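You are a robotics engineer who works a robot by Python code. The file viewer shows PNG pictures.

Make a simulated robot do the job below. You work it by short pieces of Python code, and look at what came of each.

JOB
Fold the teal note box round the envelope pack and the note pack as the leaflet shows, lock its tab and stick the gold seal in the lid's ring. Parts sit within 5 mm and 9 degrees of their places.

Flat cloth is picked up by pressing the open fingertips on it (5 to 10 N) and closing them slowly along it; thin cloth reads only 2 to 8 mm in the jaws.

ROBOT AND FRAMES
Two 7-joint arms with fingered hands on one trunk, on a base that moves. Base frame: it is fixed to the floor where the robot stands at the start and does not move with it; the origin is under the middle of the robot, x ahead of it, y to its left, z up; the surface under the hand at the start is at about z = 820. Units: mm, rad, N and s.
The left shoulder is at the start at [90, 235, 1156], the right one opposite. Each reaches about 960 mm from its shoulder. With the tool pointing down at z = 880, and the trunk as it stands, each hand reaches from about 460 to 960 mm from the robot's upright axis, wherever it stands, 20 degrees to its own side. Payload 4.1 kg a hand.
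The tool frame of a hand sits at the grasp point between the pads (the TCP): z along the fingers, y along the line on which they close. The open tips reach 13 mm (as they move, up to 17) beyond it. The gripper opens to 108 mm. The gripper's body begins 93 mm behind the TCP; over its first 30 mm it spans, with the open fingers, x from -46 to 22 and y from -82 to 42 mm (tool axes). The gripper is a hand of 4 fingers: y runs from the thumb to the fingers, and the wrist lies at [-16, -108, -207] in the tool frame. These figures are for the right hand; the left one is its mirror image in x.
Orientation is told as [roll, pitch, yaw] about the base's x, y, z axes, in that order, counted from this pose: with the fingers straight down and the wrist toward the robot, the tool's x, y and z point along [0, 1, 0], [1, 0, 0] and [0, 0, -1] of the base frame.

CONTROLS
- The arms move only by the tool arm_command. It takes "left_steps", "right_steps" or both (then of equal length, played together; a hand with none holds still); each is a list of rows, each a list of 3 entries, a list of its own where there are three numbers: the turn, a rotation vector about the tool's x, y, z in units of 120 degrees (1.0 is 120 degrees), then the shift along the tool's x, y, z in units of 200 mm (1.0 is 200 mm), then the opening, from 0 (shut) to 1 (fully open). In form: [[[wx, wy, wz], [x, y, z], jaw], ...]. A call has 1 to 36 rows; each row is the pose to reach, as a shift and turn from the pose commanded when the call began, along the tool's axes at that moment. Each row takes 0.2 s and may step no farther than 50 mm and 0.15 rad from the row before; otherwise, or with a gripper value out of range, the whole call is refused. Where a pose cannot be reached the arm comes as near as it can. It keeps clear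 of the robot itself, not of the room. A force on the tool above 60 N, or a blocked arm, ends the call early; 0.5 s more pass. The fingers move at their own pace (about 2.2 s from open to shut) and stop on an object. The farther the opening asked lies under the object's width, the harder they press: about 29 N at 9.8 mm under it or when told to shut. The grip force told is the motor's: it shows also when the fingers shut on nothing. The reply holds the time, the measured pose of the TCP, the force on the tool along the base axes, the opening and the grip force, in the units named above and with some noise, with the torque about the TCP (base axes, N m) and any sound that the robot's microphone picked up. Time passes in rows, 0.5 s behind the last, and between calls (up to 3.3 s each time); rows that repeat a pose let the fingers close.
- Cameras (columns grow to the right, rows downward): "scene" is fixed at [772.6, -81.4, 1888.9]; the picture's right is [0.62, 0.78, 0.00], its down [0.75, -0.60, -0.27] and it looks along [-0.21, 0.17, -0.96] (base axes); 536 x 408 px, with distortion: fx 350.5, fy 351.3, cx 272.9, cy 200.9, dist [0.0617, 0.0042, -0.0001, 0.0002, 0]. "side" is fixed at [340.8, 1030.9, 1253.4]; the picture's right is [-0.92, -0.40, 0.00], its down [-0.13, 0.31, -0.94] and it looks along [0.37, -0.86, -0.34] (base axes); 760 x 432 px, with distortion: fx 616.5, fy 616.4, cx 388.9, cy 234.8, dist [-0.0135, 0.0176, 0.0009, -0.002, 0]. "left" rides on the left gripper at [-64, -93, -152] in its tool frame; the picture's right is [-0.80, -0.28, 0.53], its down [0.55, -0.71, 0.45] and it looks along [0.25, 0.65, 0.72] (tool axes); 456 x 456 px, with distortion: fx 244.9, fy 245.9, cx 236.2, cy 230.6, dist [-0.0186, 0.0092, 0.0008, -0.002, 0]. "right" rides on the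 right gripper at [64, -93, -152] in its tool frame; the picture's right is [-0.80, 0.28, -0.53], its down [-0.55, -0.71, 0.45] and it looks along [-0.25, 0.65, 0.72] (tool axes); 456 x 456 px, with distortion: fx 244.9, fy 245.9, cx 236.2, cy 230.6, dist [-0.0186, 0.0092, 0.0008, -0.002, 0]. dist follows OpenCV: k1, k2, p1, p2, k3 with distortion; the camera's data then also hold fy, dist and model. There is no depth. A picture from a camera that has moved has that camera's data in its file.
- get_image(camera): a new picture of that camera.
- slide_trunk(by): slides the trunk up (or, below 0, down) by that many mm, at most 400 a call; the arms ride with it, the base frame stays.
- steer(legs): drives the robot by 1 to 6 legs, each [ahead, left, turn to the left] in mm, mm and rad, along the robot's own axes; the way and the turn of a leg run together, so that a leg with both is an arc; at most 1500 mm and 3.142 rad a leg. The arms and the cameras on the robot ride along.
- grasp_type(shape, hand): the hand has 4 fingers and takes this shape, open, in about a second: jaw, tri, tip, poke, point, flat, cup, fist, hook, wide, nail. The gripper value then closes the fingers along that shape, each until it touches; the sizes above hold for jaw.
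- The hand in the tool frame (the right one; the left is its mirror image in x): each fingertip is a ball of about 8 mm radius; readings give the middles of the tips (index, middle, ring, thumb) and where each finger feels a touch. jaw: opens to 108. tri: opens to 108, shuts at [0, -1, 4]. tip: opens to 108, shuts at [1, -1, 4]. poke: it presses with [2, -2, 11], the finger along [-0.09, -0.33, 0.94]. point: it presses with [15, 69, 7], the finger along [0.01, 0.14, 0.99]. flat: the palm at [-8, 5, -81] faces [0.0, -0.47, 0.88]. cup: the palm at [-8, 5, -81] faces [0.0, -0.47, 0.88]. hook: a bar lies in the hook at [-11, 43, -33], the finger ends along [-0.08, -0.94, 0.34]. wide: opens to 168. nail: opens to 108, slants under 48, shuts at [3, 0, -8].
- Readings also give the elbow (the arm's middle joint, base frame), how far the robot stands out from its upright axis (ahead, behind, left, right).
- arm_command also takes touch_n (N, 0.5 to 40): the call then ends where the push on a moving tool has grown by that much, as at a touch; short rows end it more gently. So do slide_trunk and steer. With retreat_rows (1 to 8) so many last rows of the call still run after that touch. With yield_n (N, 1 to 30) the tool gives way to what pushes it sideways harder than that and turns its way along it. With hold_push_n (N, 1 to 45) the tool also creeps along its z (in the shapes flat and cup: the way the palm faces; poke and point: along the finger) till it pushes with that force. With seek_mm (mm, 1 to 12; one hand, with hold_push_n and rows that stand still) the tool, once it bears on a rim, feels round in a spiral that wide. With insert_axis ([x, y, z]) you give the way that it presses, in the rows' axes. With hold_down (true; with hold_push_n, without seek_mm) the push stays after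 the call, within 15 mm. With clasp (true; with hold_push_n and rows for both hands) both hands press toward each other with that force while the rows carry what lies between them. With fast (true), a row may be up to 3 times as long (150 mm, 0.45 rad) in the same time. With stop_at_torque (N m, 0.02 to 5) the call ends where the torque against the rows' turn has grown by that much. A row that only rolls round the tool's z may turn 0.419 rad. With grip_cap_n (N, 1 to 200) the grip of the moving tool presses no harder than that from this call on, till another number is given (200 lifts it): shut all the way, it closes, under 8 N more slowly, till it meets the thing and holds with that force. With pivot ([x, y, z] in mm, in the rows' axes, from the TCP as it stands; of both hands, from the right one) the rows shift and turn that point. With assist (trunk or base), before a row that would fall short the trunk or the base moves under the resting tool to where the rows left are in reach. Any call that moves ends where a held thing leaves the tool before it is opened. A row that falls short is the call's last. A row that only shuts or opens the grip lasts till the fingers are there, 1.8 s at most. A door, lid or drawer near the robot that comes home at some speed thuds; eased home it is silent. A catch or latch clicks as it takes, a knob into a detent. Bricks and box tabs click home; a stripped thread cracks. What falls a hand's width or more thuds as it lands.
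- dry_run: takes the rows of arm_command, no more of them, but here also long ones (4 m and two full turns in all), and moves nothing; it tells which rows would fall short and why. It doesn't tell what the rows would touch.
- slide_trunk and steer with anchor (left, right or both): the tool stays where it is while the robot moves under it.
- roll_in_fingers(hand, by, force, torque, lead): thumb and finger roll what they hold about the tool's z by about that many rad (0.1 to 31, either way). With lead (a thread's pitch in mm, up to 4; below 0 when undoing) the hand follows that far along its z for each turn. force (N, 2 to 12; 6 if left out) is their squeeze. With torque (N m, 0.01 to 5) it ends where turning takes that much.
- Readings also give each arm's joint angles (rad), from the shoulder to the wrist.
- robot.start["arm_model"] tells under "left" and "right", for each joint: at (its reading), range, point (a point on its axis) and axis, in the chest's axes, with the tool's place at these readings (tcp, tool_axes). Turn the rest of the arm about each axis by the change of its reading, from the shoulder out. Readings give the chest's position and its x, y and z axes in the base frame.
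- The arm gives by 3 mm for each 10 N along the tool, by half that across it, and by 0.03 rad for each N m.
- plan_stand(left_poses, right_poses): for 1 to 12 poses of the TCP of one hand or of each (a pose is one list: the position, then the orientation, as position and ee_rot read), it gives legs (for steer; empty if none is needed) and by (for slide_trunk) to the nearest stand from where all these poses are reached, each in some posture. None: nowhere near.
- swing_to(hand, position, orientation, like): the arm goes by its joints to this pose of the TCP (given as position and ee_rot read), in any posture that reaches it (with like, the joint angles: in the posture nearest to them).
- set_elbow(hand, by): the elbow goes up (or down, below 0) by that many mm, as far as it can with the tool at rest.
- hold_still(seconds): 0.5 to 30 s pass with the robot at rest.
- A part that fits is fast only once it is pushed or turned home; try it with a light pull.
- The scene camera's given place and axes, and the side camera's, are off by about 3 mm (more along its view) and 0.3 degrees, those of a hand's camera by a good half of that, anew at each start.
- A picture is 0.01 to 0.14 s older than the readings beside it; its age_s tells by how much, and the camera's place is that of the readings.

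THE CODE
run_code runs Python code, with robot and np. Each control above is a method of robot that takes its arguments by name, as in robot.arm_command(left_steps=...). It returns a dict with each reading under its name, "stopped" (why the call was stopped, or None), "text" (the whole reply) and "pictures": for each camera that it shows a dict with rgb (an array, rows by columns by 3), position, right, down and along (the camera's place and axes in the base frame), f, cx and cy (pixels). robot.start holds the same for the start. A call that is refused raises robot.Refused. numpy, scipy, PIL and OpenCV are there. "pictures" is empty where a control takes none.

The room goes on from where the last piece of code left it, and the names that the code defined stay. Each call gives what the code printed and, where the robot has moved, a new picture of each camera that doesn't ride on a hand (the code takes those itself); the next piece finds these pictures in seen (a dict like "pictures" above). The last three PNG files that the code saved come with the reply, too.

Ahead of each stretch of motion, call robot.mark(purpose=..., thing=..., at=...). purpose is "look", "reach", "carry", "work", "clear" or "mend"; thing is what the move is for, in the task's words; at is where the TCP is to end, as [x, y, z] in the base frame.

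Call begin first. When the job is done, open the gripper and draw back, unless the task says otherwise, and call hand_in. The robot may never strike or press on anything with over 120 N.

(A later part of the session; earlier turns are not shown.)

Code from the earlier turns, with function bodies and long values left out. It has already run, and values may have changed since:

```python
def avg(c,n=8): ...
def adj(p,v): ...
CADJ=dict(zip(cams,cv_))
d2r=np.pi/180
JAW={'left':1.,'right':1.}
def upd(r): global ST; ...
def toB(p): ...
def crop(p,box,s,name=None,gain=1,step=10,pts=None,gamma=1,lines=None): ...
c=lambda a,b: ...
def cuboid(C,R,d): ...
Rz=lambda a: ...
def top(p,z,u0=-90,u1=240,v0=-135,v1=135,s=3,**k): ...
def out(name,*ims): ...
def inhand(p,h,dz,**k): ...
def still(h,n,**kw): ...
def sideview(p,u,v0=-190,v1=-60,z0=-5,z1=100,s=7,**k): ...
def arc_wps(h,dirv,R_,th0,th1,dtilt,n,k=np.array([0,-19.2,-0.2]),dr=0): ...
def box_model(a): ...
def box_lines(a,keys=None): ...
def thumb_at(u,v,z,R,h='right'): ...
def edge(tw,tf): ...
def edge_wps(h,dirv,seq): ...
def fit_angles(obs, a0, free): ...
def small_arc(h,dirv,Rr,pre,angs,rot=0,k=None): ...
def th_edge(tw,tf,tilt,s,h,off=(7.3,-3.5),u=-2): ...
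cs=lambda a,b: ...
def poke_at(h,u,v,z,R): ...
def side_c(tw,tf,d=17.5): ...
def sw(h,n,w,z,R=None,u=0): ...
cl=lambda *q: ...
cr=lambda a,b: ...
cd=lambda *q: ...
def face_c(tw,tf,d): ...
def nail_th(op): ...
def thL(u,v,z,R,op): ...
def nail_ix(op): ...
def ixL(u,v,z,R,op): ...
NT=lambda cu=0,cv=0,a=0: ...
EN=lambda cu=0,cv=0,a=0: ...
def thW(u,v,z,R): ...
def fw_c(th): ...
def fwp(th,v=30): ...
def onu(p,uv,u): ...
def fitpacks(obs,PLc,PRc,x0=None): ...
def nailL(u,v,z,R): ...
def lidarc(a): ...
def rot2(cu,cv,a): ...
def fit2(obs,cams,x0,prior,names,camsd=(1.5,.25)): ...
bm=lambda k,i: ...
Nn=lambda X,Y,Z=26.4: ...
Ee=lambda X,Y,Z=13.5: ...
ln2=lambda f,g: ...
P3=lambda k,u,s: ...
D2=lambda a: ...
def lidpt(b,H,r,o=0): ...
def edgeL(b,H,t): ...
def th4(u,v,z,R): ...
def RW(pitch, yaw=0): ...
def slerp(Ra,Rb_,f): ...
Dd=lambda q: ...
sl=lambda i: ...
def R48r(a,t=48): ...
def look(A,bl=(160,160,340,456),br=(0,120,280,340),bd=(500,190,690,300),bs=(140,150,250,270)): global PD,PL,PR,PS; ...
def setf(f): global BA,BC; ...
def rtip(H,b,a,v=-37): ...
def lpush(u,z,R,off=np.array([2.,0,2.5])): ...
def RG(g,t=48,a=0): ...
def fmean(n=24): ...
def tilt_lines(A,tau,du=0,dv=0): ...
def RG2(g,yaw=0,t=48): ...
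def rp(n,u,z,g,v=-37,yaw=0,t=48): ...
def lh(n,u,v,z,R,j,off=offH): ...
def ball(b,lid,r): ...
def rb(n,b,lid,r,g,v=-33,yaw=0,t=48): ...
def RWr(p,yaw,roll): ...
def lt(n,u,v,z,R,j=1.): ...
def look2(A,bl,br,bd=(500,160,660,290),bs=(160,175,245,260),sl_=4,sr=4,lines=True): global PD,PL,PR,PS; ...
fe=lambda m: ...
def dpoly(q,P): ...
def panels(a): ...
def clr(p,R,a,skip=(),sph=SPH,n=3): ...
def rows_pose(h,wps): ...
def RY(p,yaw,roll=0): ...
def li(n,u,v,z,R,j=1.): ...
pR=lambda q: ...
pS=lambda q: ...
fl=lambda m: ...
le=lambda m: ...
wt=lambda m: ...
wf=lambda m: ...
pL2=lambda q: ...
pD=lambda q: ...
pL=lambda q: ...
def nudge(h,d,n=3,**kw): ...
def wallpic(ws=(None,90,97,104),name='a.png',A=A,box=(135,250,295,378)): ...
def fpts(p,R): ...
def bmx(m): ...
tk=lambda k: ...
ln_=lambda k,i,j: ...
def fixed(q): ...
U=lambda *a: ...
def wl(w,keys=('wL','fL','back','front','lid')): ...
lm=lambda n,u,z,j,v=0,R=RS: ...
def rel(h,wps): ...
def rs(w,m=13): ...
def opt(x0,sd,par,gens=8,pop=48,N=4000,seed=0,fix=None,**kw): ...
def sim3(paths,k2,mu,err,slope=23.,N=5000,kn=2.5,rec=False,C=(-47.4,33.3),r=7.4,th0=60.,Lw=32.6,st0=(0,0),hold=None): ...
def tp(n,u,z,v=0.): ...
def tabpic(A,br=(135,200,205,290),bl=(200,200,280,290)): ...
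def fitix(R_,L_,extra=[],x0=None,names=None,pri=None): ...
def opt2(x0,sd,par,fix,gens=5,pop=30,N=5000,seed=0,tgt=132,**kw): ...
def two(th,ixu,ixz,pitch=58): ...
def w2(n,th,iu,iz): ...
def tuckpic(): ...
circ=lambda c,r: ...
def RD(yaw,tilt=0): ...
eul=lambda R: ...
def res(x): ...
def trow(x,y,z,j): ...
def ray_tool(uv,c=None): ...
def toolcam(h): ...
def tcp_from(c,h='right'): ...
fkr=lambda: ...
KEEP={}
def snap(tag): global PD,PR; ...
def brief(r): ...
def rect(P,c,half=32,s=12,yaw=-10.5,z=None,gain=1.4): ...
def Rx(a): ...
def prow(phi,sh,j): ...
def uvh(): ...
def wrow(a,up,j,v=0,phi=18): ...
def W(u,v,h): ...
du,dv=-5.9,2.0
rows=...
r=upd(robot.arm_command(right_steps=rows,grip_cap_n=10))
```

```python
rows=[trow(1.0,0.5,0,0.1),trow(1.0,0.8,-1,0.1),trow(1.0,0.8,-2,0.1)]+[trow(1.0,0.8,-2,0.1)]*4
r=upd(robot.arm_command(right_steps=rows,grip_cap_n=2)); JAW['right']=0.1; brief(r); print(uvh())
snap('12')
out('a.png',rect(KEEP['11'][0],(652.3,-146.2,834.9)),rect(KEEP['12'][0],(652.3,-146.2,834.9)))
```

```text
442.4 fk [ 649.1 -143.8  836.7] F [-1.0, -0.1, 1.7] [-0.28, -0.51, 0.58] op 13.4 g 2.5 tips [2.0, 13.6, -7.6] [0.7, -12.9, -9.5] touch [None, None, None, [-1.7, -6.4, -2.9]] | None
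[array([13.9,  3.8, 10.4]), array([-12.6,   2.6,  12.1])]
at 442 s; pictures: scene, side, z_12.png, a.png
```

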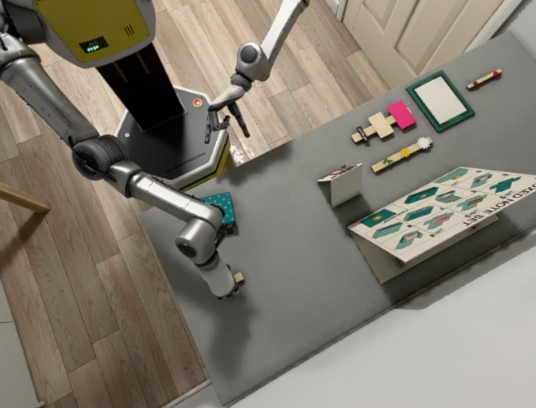

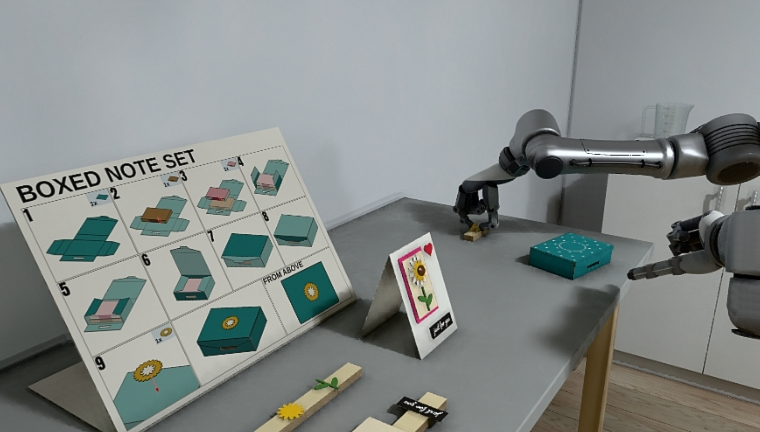

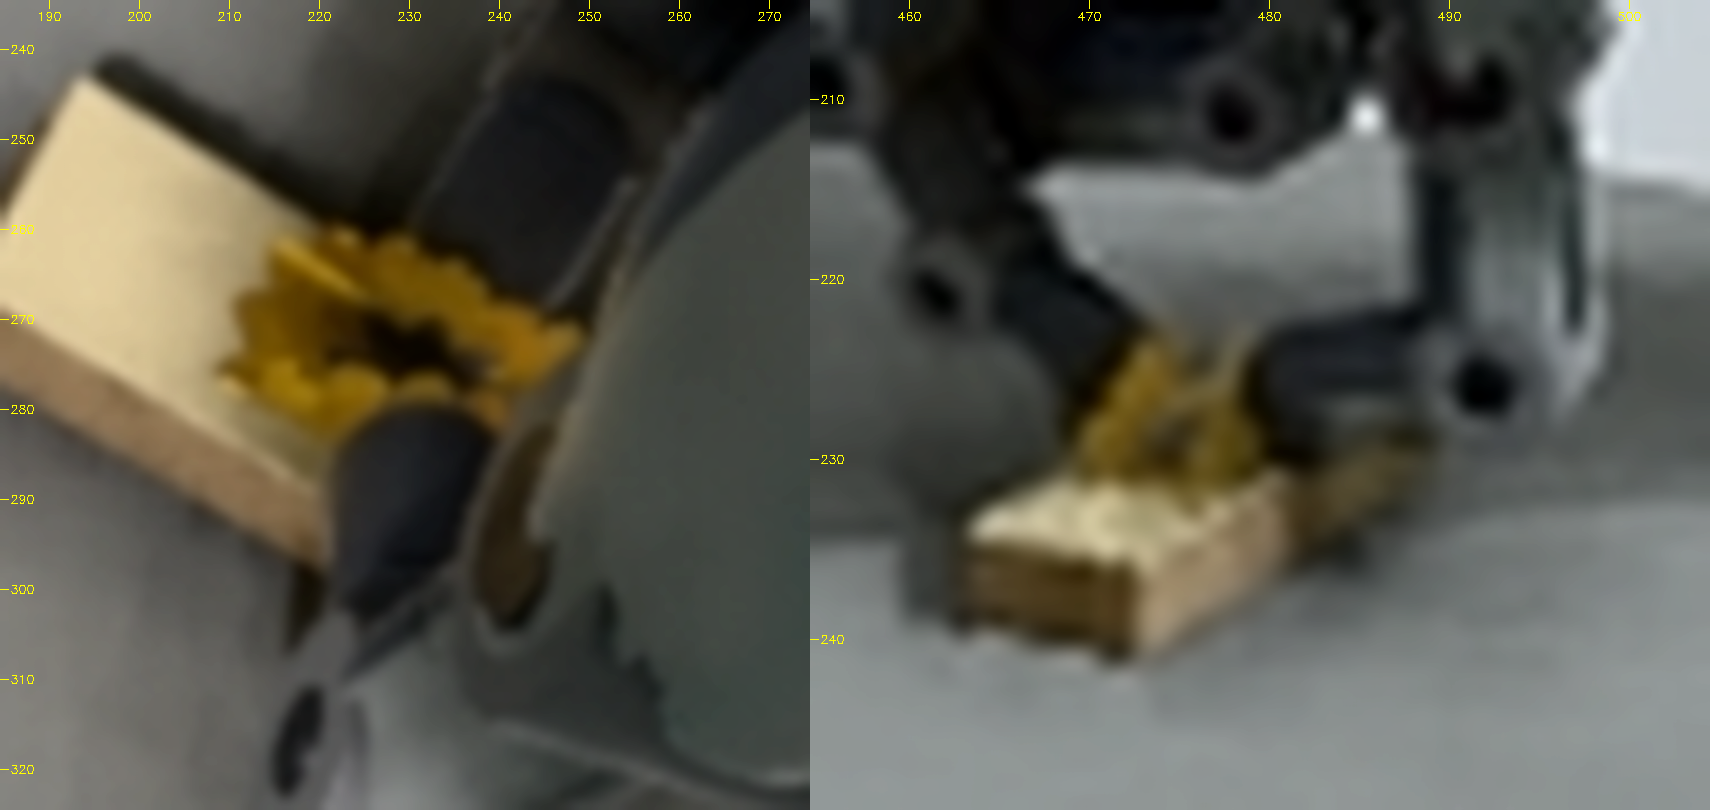

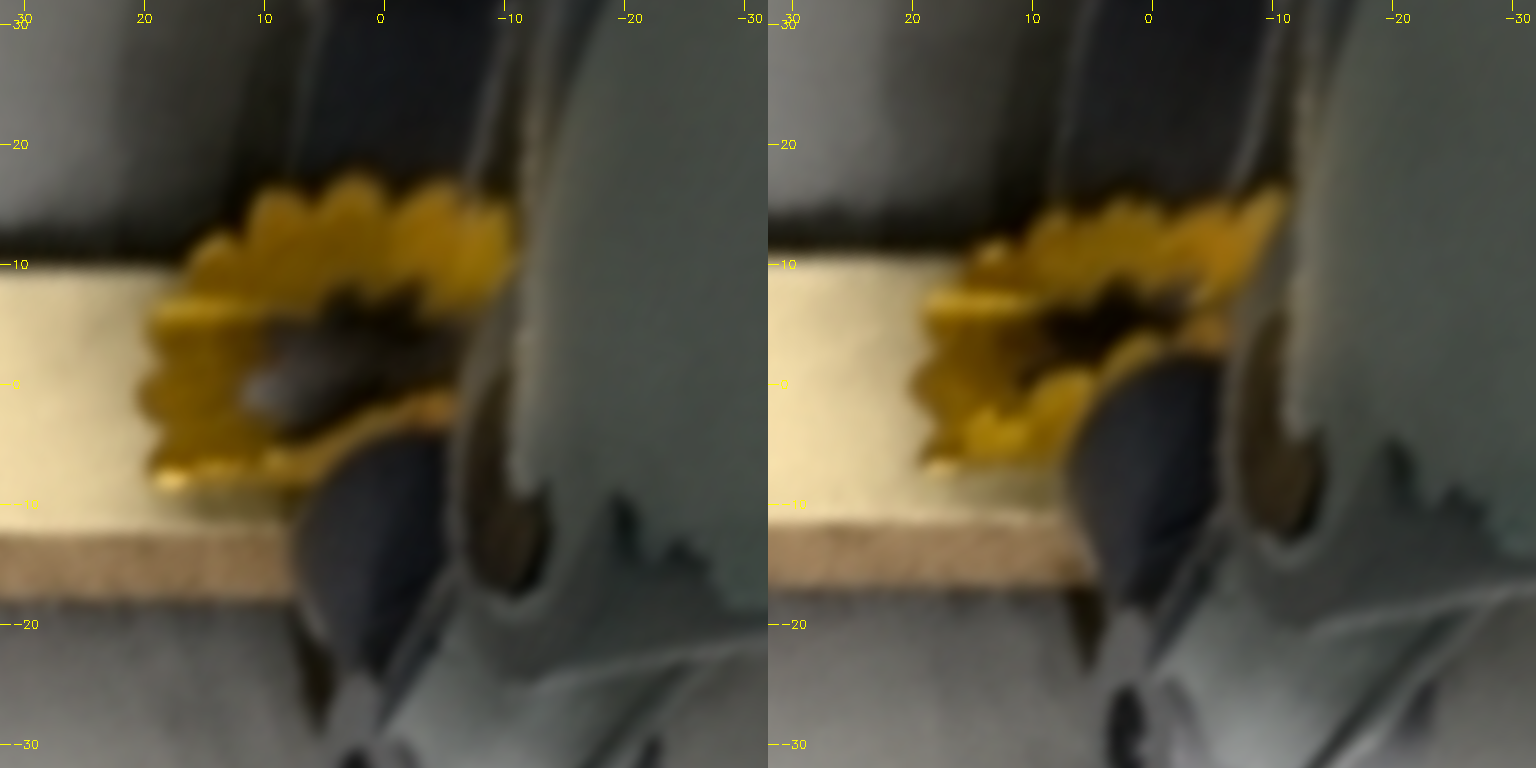

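```python
robot.mark(purpose='reach',thing='gold seal (its middle)',at=[652.3,-146,832])
rows=[trow(-0.5,-0.5,0,0.1)]*4+[trow(-0.5,-0.5,0,0.0)]*4
r=upd(robot.arm_command(right_steps=rows,grip_cap_n=12,hold_push_n=3)); JAW['right']=0.0; brief(r); print(uvh()); print(r['text'][-200:])
snap('13')
out('a.png',rect(KEEP['12'][0],(652.3,-146.2,834.9)),rect(KEEP['13'][0],(652.3,-146.2,834.9)))
```

```text
444.2 fk [ 649.1 -145.1  837.5] F [-1.9, -1.6, 3.8] [-1.16, -0.93, 3.42] op 6.6 g 5.0 tips [2.6, 10.8, -8.2] [1.7, -10.9, -8.9] touch [[0.5, 7.0, 0.2], None, None, [5.7, -6.1, -0.7]] | None
[array([11.3,  3.1, 11.9]), array([-10.4,   2.3,  12.3])]
ading: [-207.4, 21.8, -0.166]
stands out: [929.0, 289.0, 677.0, 312.0]
chest position: [-201.2, 22.3, 1144.8]
chest axes: [[0.9858, -0.1676, -0.0034], [0.1676, 0.9858, -0.0017], [0.0037, 0.0011, 1.0]]
at 444 s; pictures: scene, side, z_13.png, a.png
```

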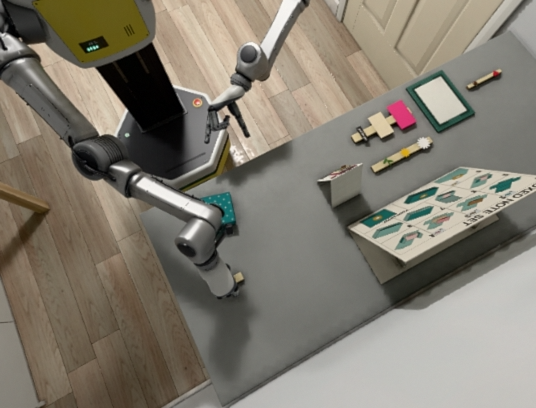

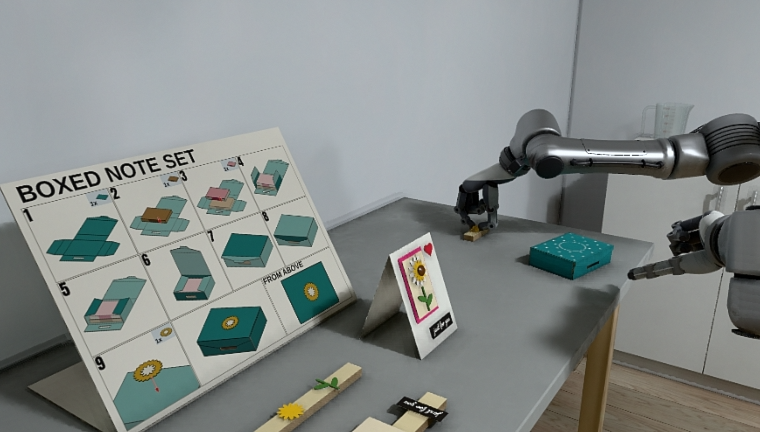

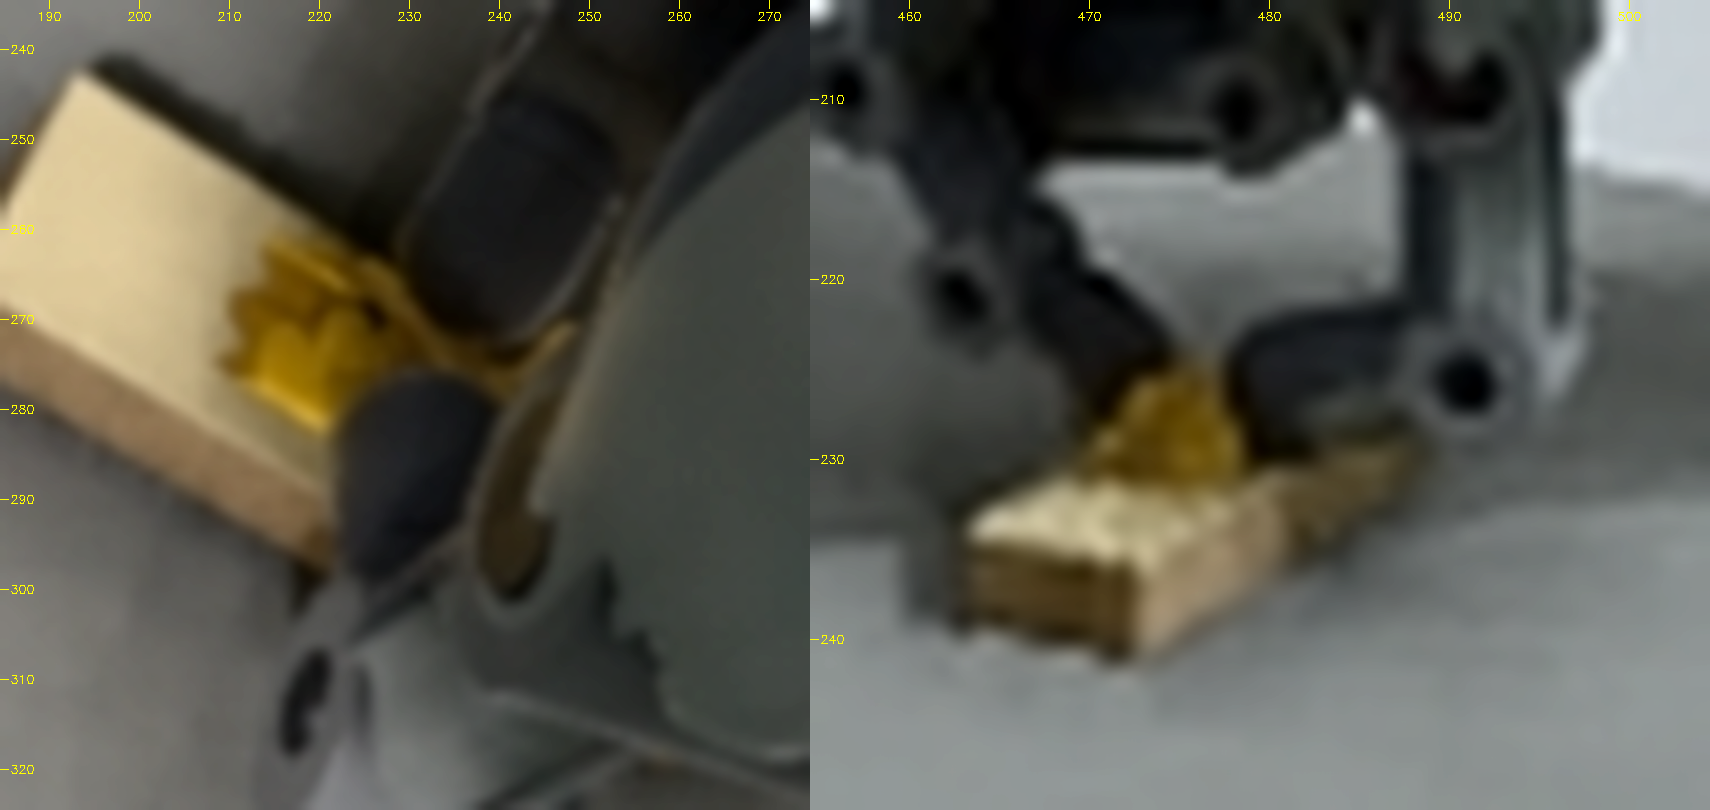

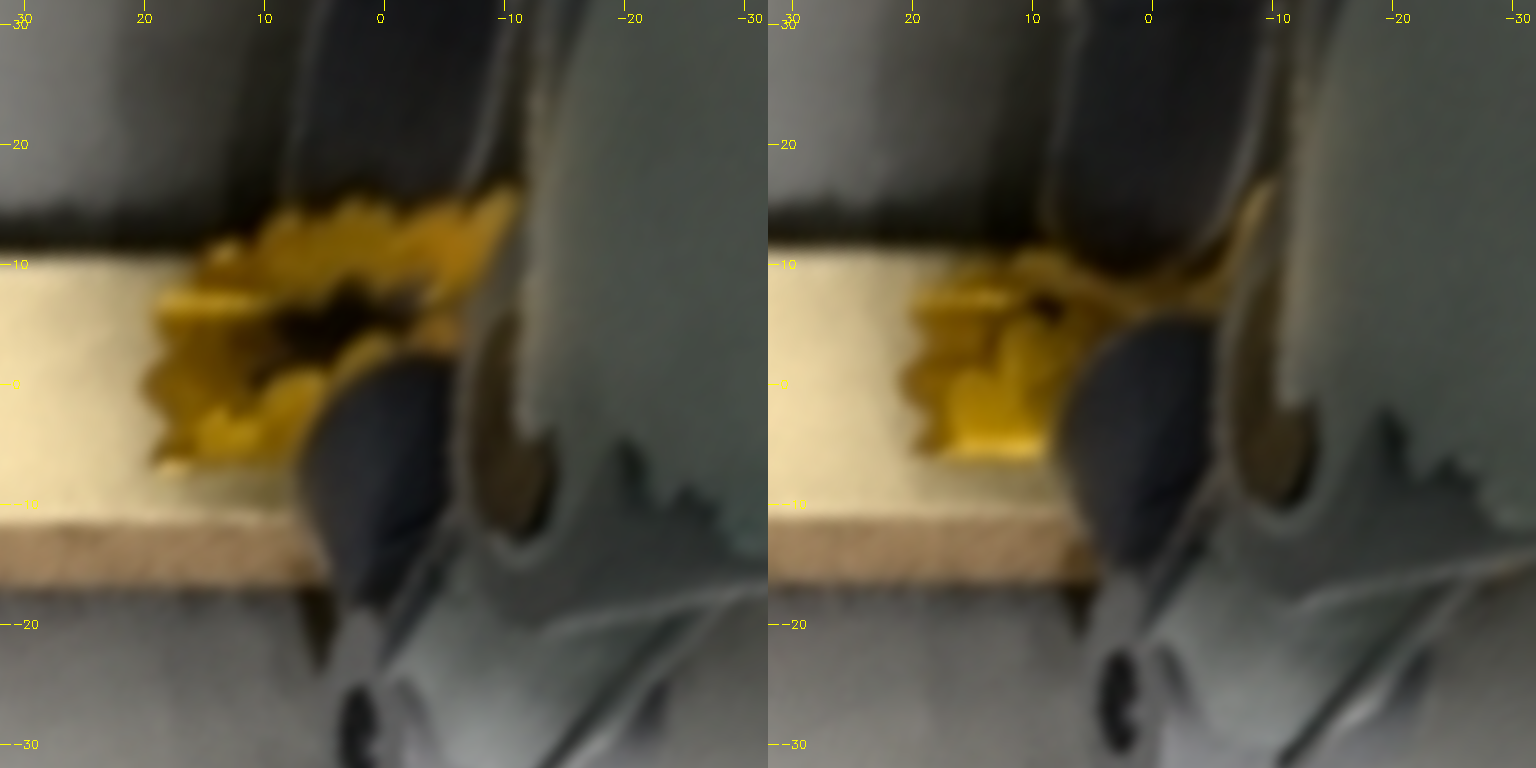

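```python
robot.mark(purpose='work',thing='gold seal (pull it off its batten)',at=[652.3,-146,842])
rows=[trow(0,0,0,0.0)]*3+[trow(0,0,-z,0.0) for z in (1.5,3,4.5,6,7.5)]+[trow(0,0,-7.5,0)]*3
r=upd(robot.arm_command(right_steps=rows,grip_cap_n=20)); brief(r); print(uvh())
snap('14')
```

```text
446.9 fk [ 648.3 -146.7  843. ] F [-0.6, -0.1, 1.0] [-0.2, -0.12, 0.47] op 0.0 g 5.1 tips [3.4, 6.2, -7.3] [1.7, -8.0, -9.3] touch [[3.6, 1.2, -5.1], None, None, [-0.4, -1.6, -4.2]] | None
[array([ 6.3,  2.2, 16.4]), array([-8. ,  0.6, 18.2])]
at 447 s; pictures: scene, side, z_14.png
```

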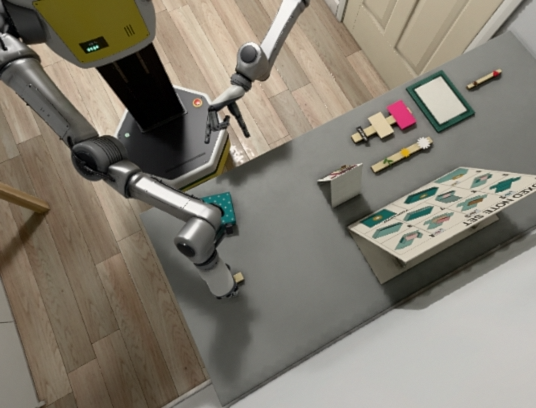

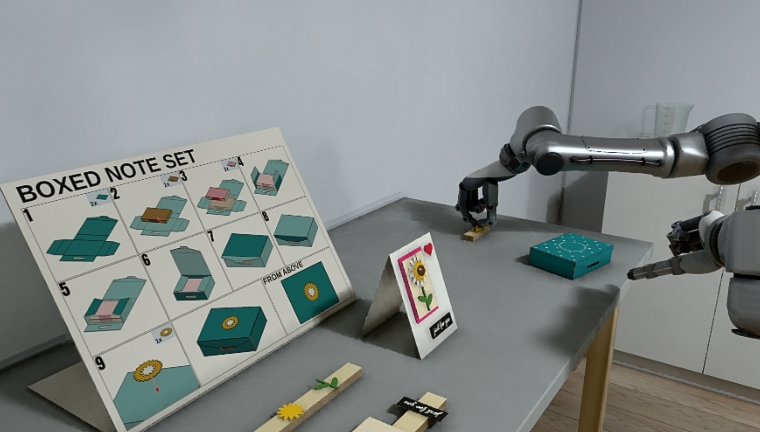

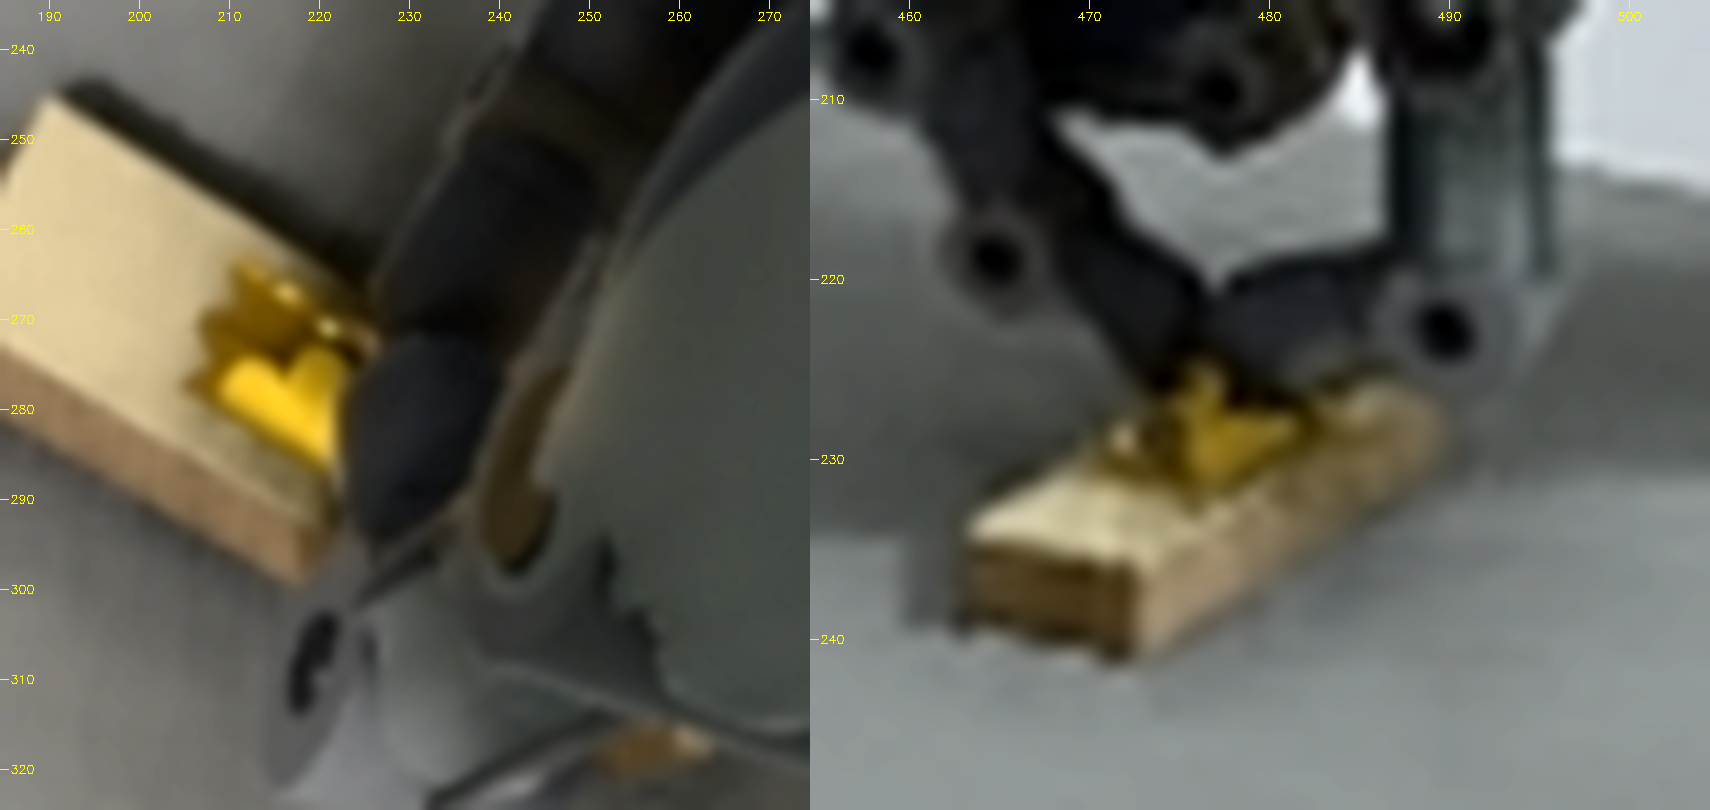

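```python
PD=adj(avg('side',24),CADJ['side']); PS=adj(avg('scene',16),CADJ['scene'])
out('a.png',crop(PD,(85,315,215,432),9,None,1.3,0))
out('b.png',crop(PD,(240,355,470,432),7,None,1.3,0))
out('c.png',crop(PS,(340,60,510,185),9,None,1.2,0))
```

```text
at 447 s; pictures: a.png, b.png, c.png
```

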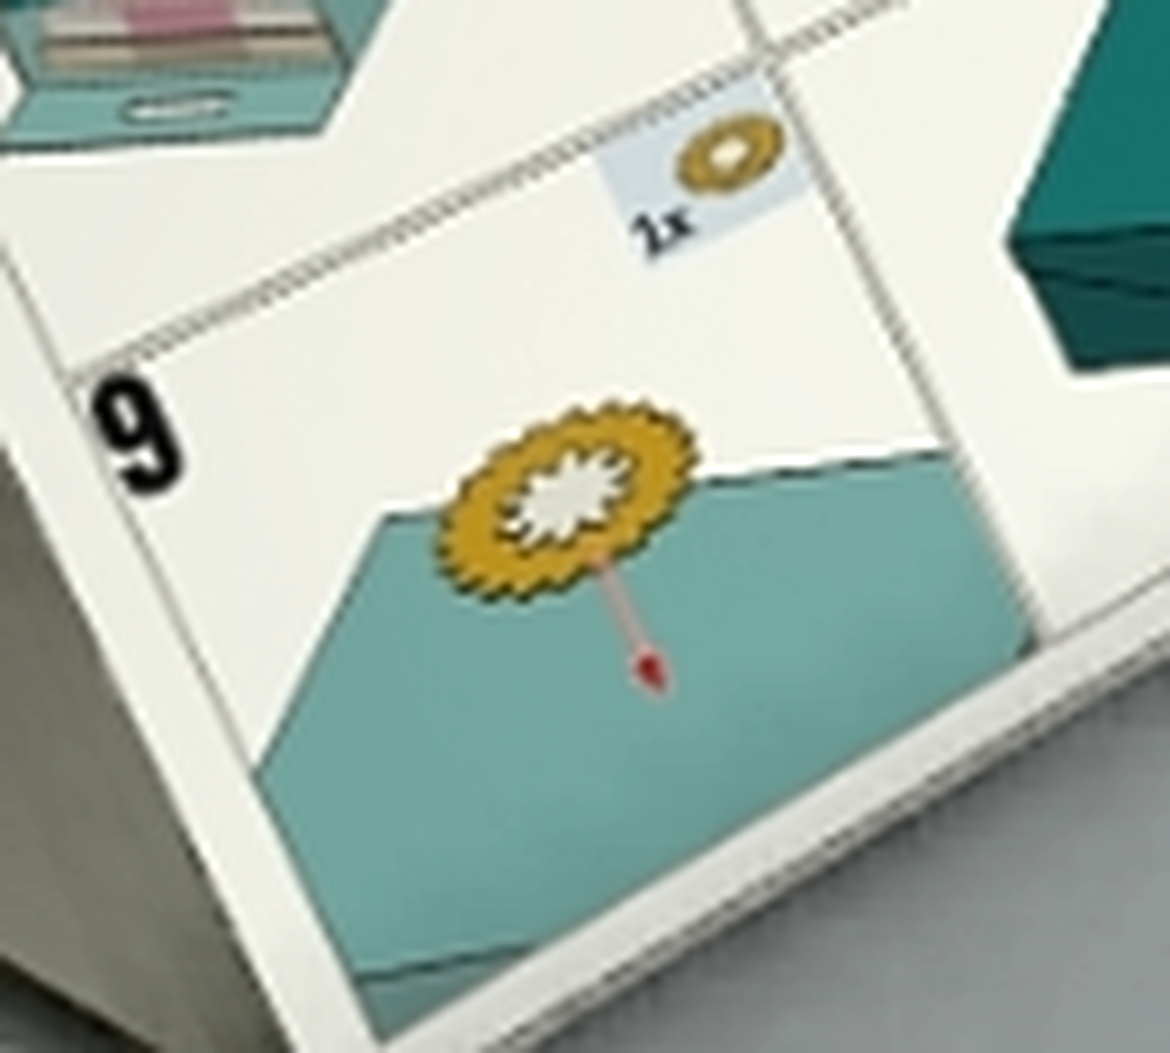

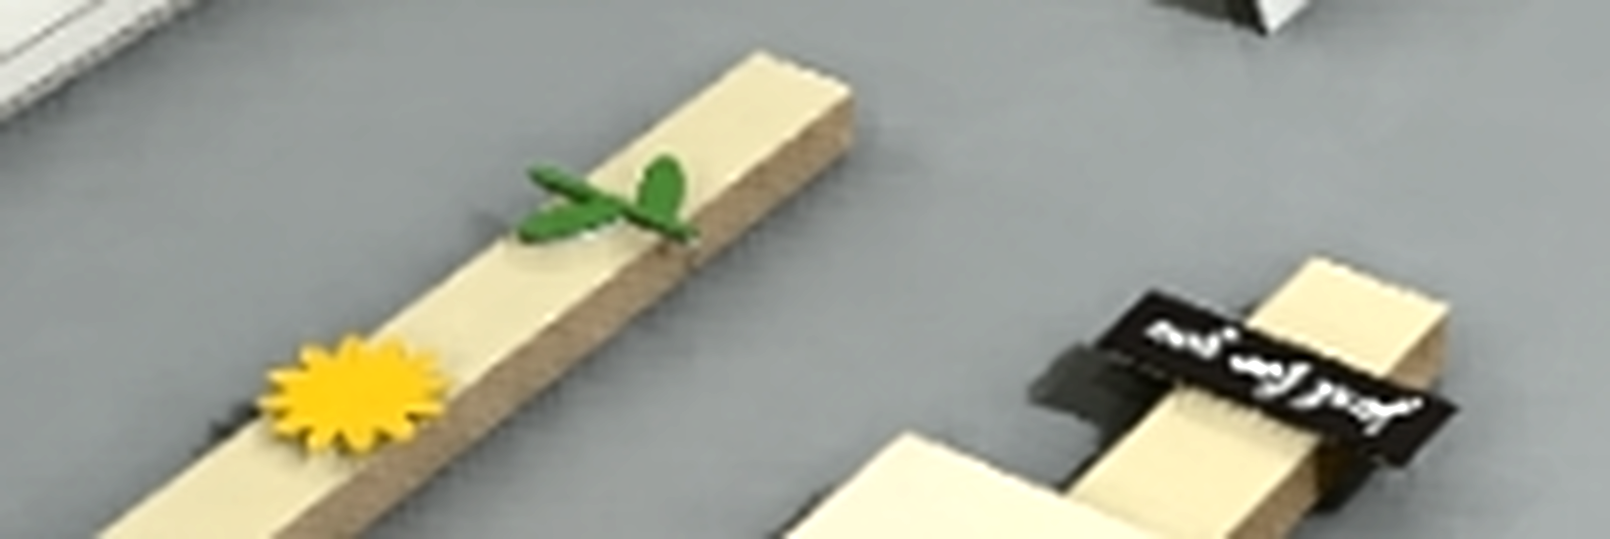

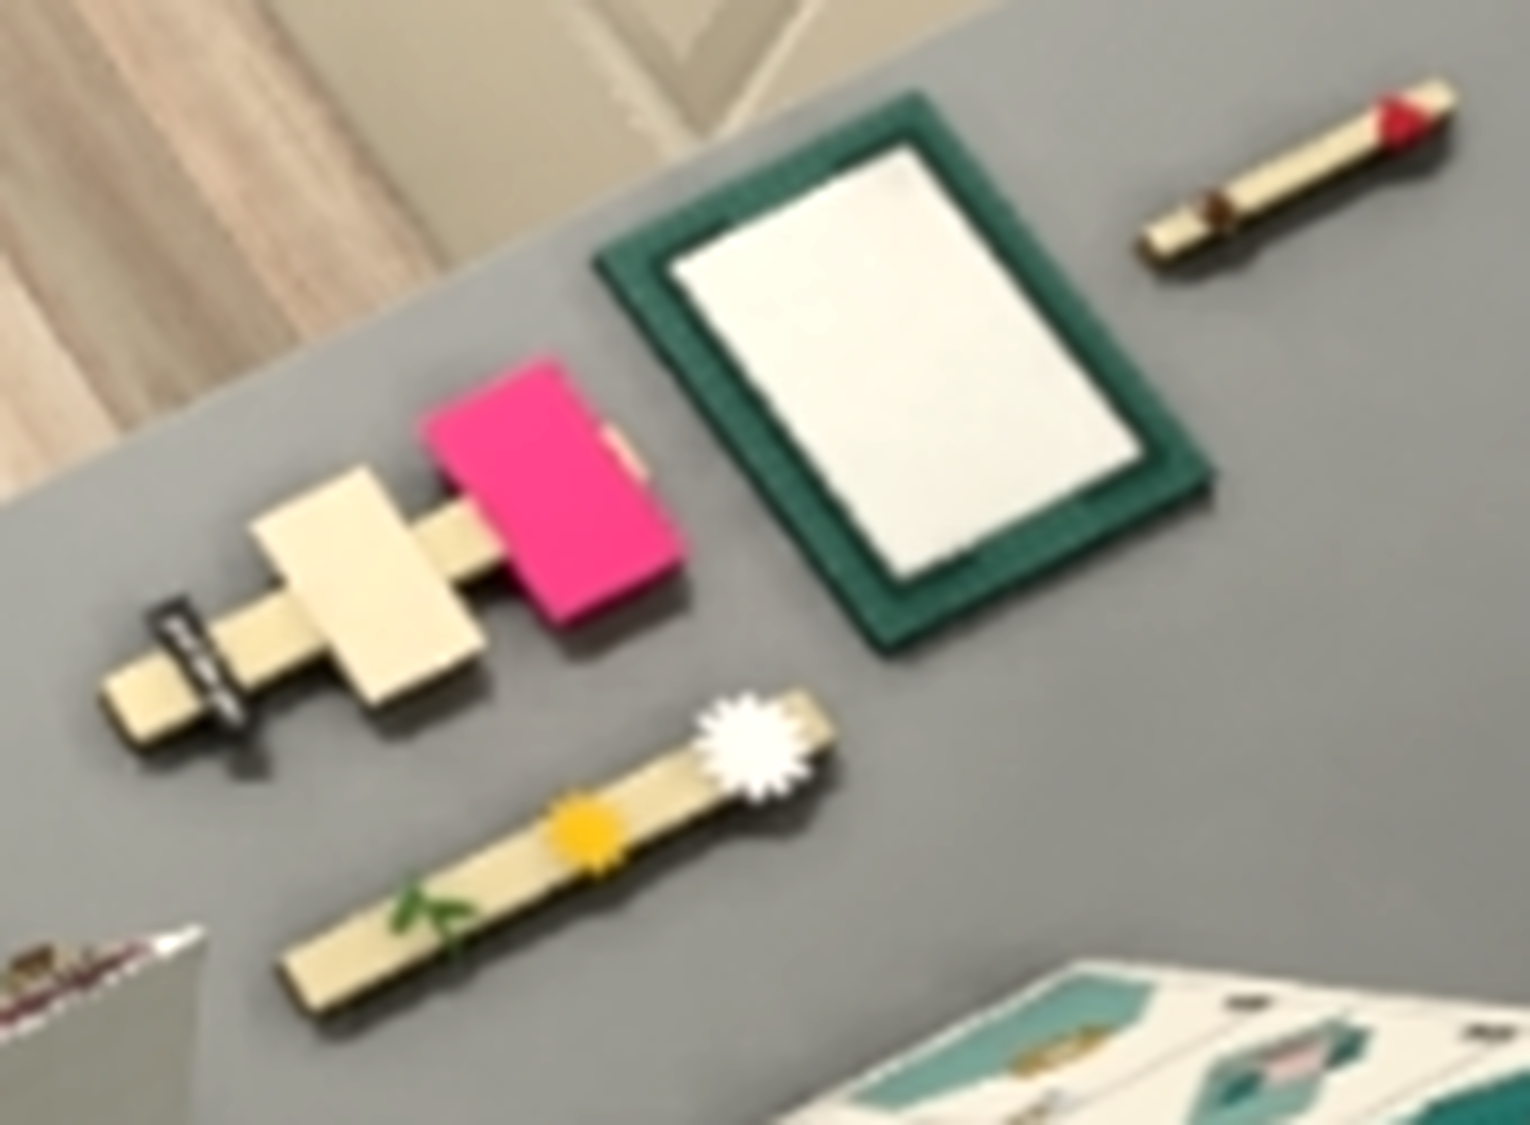

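```python
robot.mark(purpose='mend',thing='gold seal (lever its middle off the batten)',at=[652.3,-146,835])
rows=[trow(0.2,0,z,j) for z,j in ((-3,0.09),(-6,0.18),(-8,0.24),(-8,0.24),(-4,0.24),(0,0.24),(2.5,0.24))]
r=upd(robot.arm_command(right_steps=rows,grip_cap_n=200)); JAW['right']=0.24; brief(r); print(uvh())
snap('15')
```

```text
448.7 fk [ 648.6 -146.1  840.2] F [-0.2, 0.1, 0.2] None op 26.3 g 0.0 tips [1.5, 19.5, -7.8] [0.1, -21.1, -8.9] touch None | None
[array([19.7,  0.9, 14.2]), array([-20.9,  -0.3,  14.8])]
at 449 s; pictures: scene, side, z_15.png
```

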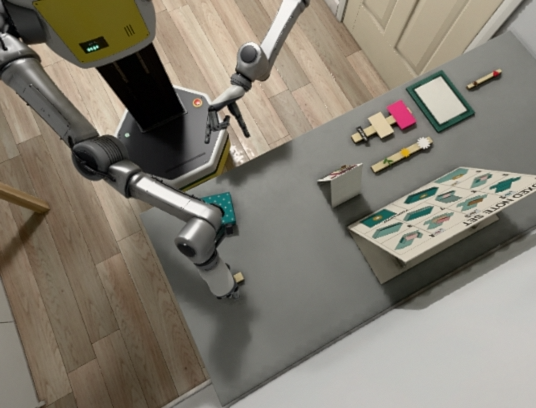

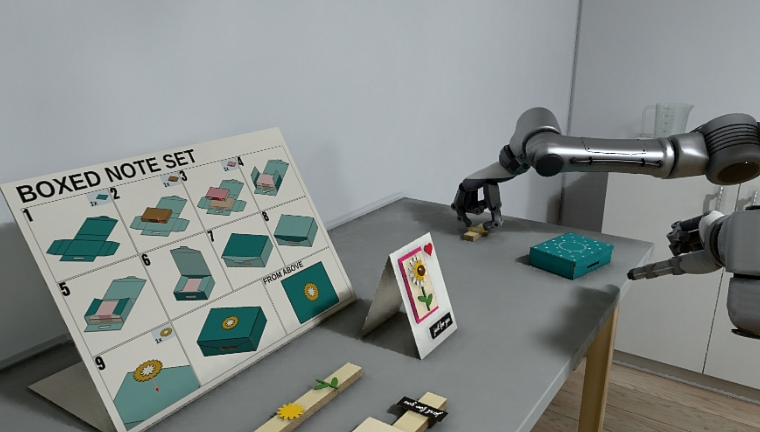

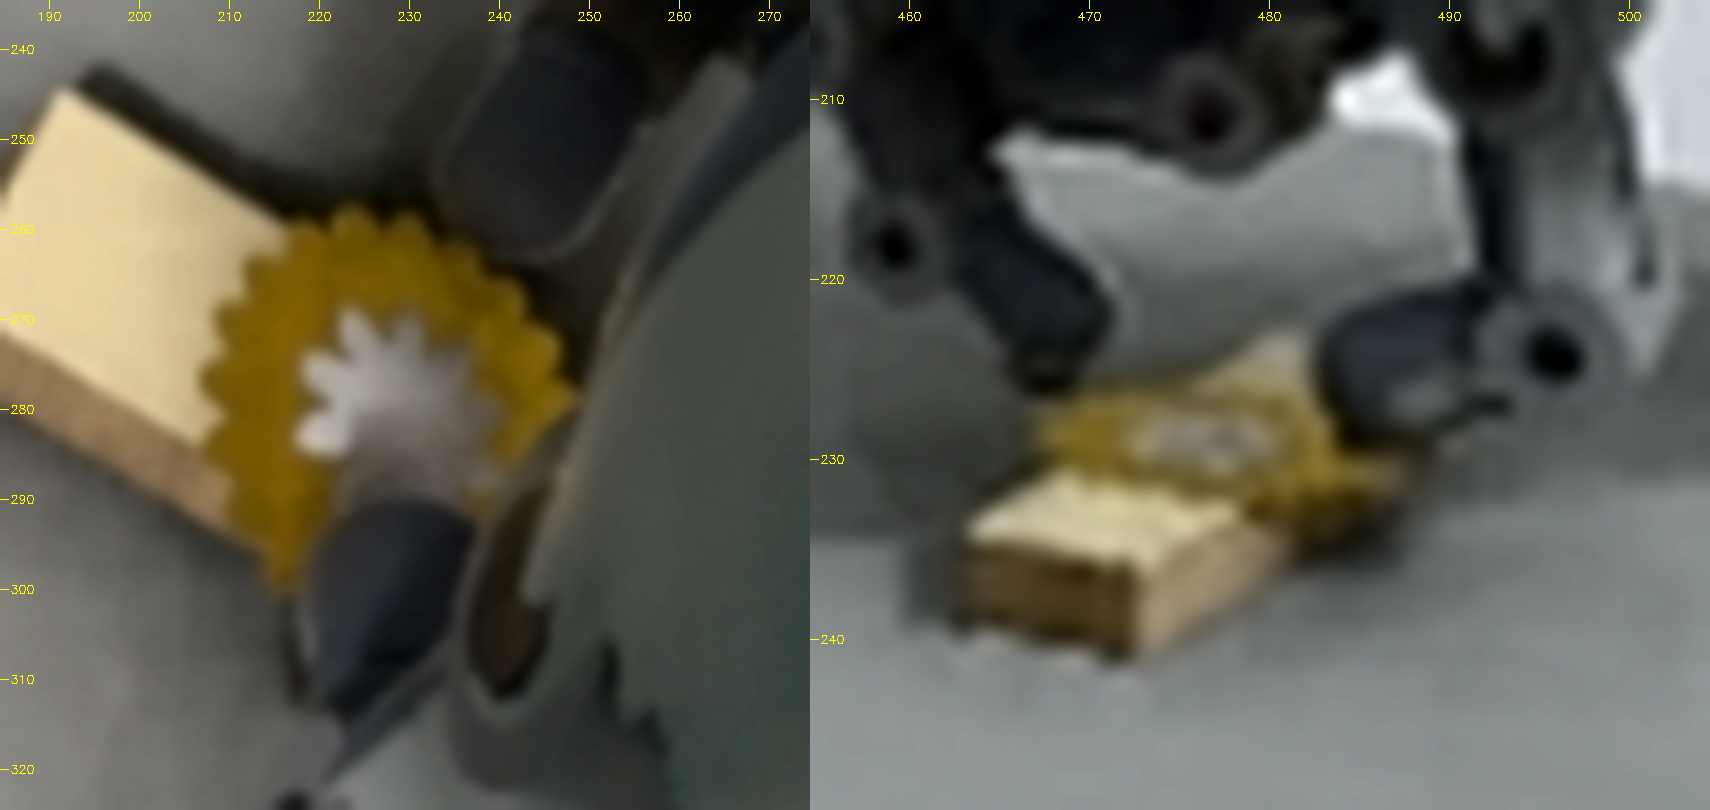

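```python
robot.mark(purpose='work',thing='gold seal (lever its middle off the batten)',at=[652.3,-146,830])
rows=[trow(0,0.5,z,0.24) for z in (2,4,6,8,9.5,11)]+[trow(0,0.5,11,0.24)]*3
r=upd(robot.arm_command(right_steps=rows)); brief(r); print(uvh())
snap('16')
out('a.png',rect(KEEP['15'][0],(652.3,-146.2,834.9)),rect(KEEP['16'][0],(652.3,-146.2,834.9)))
```

```text
450.7 fk [ 651.7 -145.5  836.4] F [-2.5, -1.0, 13.2] [-1.34, -1.02, 12.24] op 25.9 g 0.0 tips [1.5, 19.5, -7.8] [0.1, -21.1, -8.9] touch [[5.4, 17.4, 0.8], None, None, [5.4, -16.6, 0.0]] | None
[array([22.6,  2. , 10.5]), array([-18. ,   0.7,  10.9])]
at 451 s; pictures: scene, side, z_16.png, a.png
```

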